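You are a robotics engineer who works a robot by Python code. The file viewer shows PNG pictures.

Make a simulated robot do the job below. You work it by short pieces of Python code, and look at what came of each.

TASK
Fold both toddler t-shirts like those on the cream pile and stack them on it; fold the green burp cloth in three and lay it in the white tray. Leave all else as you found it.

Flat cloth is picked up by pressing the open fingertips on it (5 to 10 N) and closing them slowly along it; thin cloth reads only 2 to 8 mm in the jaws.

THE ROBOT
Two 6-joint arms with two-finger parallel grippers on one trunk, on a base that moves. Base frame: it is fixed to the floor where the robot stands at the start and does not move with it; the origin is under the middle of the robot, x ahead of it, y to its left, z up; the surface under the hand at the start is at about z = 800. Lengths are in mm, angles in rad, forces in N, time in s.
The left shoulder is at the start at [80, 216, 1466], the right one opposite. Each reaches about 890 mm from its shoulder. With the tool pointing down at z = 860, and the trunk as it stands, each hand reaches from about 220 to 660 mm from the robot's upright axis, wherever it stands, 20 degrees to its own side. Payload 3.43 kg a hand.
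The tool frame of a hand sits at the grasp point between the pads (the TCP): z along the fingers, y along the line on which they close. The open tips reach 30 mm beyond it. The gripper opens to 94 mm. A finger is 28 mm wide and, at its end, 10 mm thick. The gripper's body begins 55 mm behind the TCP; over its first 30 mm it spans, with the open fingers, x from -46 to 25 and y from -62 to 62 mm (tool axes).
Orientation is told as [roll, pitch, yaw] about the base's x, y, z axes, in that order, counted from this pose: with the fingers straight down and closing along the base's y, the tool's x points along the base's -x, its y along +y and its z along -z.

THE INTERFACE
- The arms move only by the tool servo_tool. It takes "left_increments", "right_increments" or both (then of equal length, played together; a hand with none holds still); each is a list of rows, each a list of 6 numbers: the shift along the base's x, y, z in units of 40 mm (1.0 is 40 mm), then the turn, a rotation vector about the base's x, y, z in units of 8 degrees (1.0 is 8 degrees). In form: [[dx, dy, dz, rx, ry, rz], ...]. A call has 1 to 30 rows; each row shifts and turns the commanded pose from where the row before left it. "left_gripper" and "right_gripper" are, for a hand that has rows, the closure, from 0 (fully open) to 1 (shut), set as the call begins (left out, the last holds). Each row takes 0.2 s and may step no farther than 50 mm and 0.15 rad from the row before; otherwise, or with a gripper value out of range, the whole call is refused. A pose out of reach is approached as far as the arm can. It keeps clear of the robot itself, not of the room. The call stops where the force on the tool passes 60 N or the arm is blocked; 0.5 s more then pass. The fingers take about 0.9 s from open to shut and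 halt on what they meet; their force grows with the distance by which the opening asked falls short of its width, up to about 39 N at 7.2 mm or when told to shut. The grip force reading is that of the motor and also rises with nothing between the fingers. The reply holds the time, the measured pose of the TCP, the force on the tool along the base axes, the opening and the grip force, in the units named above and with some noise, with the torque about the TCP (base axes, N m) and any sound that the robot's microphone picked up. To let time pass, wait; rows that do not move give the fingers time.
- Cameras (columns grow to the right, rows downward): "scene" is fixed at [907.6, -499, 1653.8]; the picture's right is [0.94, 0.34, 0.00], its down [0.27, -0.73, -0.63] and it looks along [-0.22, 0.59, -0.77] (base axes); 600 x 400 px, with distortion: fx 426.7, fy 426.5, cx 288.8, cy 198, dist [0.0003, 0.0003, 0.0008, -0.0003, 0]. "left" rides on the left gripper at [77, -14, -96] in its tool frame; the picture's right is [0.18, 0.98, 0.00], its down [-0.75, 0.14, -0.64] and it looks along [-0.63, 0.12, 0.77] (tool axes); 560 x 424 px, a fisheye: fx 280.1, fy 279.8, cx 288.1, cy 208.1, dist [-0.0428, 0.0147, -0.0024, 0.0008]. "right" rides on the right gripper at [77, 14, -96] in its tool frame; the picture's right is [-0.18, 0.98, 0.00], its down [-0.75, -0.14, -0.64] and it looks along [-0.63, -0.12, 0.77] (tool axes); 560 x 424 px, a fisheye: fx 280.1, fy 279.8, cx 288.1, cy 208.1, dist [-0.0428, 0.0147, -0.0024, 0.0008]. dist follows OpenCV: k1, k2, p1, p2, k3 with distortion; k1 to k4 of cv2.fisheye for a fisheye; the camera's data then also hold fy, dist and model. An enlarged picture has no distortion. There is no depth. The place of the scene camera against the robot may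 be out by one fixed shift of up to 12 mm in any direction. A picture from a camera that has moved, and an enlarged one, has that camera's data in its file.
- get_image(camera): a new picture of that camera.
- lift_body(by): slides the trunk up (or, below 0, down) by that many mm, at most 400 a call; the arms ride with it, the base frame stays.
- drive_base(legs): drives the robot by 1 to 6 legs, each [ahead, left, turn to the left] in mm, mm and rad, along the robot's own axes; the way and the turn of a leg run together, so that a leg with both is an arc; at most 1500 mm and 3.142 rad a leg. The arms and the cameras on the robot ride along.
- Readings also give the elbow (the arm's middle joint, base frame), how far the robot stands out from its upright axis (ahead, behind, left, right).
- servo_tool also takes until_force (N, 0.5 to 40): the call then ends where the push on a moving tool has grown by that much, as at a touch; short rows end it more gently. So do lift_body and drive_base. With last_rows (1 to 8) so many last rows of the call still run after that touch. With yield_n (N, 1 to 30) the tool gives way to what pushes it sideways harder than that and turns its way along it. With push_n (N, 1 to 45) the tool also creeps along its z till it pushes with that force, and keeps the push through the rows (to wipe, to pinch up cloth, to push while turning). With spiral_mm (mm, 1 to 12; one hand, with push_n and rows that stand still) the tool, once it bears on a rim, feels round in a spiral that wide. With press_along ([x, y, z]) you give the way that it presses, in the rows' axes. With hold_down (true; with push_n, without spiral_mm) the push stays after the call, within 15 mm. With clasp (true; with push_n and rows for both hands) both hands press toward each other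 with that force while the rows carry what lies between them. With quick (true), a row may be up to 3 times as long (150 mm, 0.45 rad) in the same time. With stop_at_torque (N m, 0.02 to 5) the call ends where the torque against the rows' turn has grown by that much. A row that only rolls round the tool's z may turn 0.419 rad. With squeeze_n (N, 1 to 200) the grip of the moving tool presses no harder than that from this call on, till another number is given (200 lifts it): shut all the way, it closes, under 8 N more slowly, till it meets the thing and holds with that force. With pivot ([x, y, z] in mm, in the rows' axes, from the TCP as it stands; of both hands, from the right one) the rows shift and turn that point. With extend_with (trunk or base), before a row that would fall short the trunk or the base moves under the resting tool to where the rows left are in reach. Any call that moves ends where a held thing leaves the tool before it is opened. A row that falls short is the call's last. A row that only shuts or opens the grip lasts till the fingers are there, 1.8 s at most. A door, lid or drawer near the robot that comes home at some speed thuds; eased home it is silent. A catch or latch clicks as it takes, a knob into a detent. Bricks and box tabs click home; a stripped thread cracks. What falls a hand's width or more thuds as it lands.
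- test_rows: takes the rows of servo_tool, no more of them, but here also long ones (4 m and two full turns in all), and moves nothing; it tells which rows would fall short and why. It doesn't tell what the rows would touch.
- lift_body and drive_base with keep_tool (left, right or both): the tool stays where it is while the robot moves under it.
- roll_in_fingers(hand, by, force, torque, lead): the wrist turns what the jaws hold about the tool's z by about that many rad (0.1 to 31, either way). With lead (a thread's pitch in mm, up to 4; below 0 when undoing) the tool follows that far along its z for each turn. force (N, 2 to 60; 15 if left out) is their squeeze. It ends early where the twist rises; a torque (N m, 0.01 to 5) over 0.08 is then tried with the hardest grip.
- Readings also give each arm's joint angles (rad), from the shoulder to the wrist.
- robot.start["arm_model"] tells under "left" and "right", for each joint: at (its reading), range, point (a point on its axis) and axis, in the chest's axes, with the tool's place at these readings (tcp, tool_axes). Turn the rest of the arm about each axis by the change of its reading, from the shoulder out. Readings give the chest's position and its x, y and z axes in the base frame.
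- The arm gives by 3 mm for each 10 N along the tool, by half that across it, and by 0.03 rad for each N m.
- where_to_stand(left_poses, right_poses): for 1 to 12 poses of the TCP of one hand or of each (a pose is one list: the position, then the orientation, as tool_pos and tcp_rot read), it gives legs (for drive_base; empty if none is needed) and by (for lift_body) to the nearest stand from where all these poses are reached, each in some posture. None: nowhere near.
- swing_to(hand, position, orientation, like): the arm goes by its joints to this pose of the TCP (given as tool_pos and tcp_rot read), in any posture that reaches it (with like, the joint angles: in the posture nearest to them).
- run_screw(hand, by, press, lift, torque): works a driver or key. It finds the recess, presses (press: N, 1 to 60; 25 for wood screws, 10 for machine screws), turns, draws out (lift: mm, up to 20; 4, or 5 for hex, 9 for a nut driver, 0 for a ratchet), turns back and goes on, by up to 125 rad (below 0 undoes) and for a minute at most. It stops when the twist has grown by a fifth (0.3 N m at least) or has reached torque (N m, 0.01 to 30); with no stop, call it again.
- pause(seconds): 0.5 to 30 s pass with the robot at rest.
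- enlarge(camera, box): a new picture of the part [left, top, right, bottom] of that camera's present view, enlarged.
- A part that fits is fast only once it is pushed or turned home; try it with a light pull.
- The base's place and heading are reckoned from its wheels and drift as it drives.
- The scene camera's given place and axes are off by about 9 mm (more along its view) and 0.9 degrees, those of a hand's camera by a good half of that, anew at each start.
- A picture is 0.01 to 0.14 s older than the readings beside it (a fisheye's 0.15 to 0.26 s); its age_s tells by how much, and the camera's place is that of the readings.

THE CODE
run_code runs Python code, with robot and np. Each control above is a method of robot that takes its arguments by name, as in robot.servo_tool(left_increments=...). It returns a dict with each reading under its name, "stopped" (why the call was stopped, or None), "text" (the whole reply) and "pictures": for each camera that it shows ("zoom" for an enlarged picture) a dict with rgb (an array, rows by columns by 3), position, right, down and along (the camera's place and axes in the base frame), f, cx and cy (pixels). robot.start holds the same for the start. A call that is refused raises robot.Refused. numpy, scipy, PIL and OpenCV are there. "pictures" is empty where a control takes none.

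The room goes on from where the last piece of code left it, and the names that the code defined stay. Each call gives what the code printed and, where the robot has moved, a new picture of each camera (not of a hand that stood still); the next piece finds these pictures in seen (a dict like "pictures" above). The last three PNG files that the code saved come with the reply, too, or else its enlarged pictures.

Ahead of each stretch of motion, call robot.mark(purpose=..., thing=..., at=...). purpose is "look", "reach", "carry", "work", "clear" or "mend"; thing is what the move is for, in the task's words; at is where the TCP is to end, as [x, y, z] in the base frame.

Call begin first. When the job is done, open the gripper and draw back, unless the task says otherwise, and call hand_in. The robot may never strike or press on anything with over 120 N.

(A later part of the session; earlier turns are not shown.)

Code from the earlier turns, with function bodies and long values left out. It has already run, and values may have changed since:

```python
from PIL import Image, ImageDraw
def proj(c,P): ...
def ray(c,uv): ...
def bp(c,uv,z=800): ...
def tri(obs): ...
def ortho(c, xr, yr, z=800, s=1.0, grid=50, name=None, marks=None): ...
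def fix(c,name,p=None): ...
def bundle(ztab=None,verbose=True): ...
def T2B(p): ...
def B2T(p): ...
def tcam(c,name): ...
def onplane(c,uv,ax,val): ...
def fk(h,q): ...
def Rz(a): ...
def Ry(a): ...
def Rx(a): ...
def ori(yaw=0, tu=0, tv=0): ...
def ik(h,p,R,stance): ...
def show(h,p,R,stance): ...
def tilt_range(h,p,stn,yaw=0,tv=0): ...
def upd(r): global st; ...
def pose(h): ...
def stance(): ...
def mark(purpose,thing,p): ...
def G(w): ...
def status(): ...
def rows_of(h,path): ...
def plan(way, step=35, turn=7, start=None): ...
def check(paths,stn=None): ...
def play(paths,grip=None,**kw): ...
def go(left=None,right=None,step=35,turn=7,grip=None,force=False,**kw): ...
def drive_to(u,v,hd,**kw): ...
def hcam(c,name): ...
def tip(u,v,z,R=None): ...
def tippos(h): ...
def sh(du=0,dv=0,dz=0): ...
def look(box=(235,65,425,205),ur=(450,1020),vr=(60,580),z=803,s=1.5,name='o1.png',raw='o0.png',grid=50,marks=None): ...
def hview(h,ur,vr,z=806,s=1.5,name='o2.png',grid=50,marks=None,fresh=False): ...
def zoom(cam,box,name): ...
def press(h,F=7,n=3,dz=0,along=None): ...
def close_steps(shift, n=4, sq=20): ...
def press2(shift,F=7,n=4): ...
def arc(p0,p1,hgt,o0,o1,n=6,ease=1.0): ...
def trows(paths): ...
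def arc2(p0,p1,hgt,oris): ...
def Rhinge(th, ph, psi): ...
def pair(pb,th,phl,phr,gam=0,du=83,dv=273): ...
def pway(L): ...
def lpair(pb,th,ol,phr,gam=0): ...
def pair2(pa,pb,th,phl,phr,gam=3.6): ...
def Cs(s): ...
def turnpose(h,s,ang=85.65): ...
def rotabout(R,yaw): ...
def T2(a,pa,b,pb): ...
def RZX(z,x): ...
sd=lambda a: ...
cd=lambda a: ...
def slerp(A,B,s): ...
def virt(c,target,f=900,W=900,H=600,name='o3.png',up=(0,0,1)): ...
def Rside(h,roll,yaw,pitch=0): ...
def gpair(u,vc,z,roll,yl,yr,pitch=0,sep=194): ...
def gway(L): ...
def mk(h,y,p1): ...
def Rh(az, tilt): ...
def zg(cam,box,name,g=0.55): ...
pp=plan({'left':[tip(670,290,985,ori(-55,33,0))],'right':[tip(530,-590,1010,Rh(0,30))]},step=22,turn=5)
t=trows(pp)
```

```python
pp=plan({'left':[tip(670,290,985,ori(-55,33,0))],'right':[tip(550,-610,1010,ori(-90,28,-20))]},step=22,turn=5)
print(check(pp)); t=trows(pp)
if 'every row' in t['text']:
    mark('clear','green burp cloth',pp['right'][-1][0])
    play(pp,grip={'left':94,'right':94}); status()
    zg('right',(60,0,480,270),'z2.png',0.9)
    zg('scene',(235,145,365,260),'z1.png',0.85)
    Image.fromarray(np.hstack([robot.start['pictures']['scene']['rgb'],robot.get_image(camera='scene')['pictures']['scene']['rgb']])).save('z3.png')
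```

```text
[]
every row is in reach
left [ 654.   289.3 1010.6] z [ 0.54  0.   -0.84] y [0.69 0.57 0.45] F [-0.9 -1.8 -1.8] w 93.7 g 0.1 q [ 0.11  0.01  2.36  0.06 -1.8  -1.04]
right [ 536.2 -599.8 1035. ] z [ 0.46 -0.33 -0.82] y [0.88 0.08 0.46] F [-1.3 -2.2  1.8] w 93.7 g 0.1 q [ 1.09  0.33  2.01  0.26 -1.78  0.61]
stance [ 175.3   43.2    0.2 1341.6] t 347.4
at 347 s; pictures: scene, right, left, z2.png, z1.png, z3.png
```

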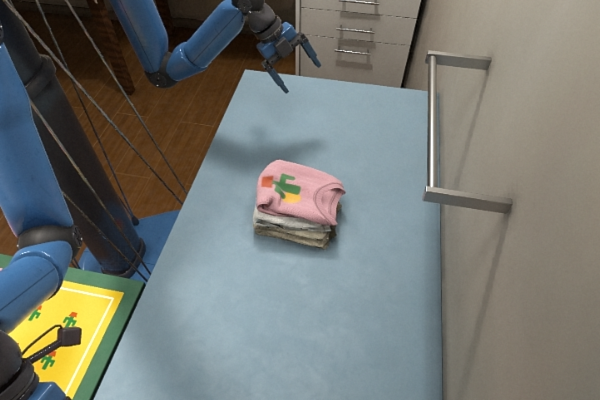

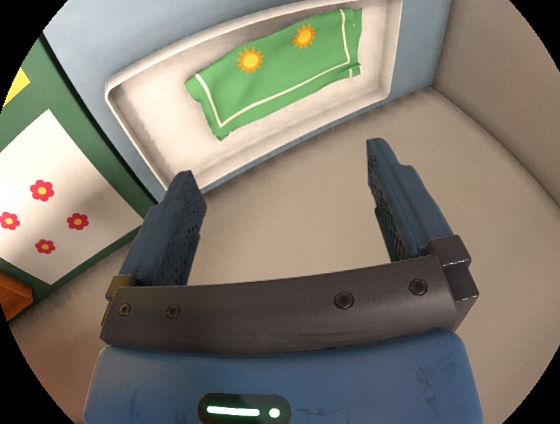

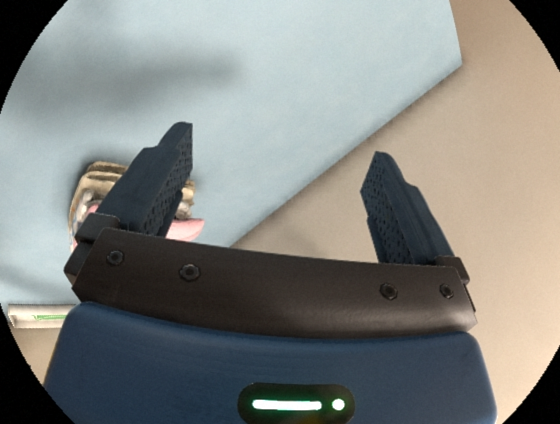

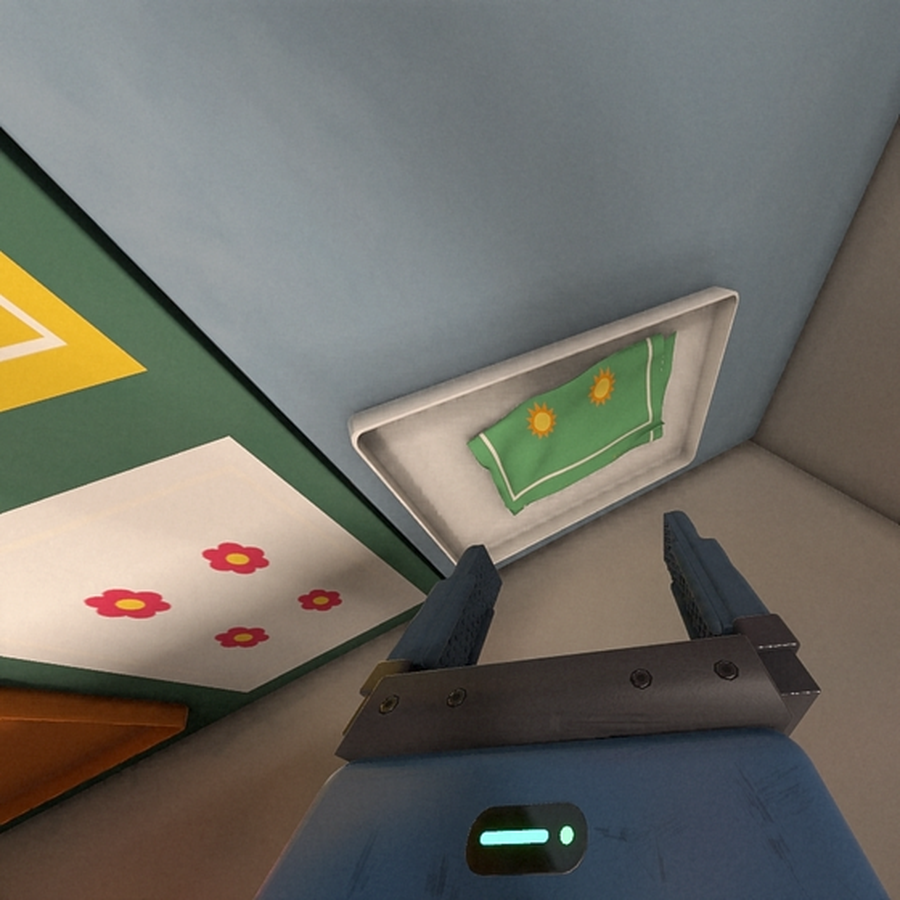

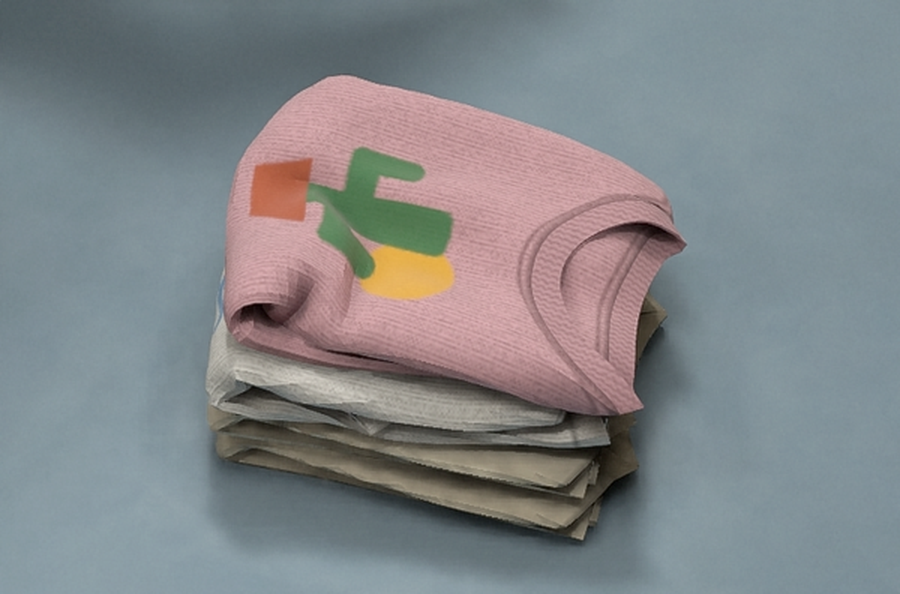

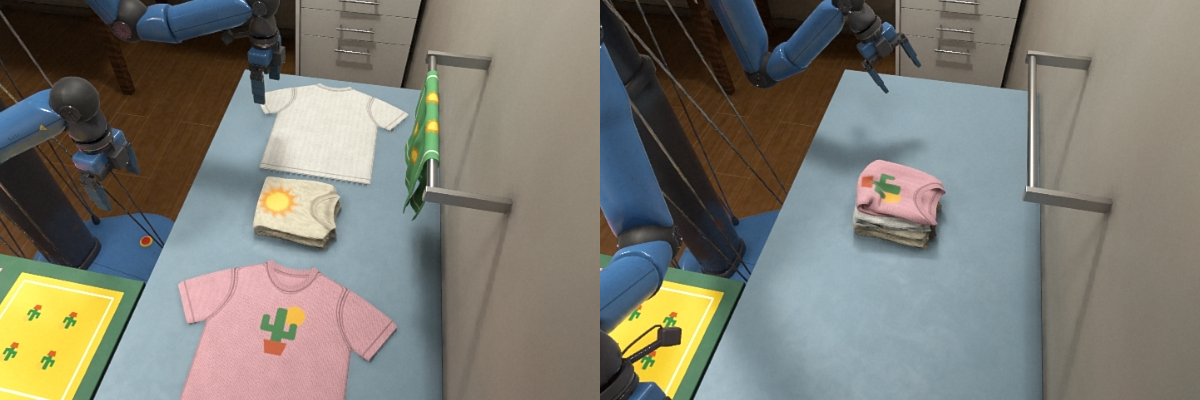

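Request:
hand_in()

```text
Handed in.
```

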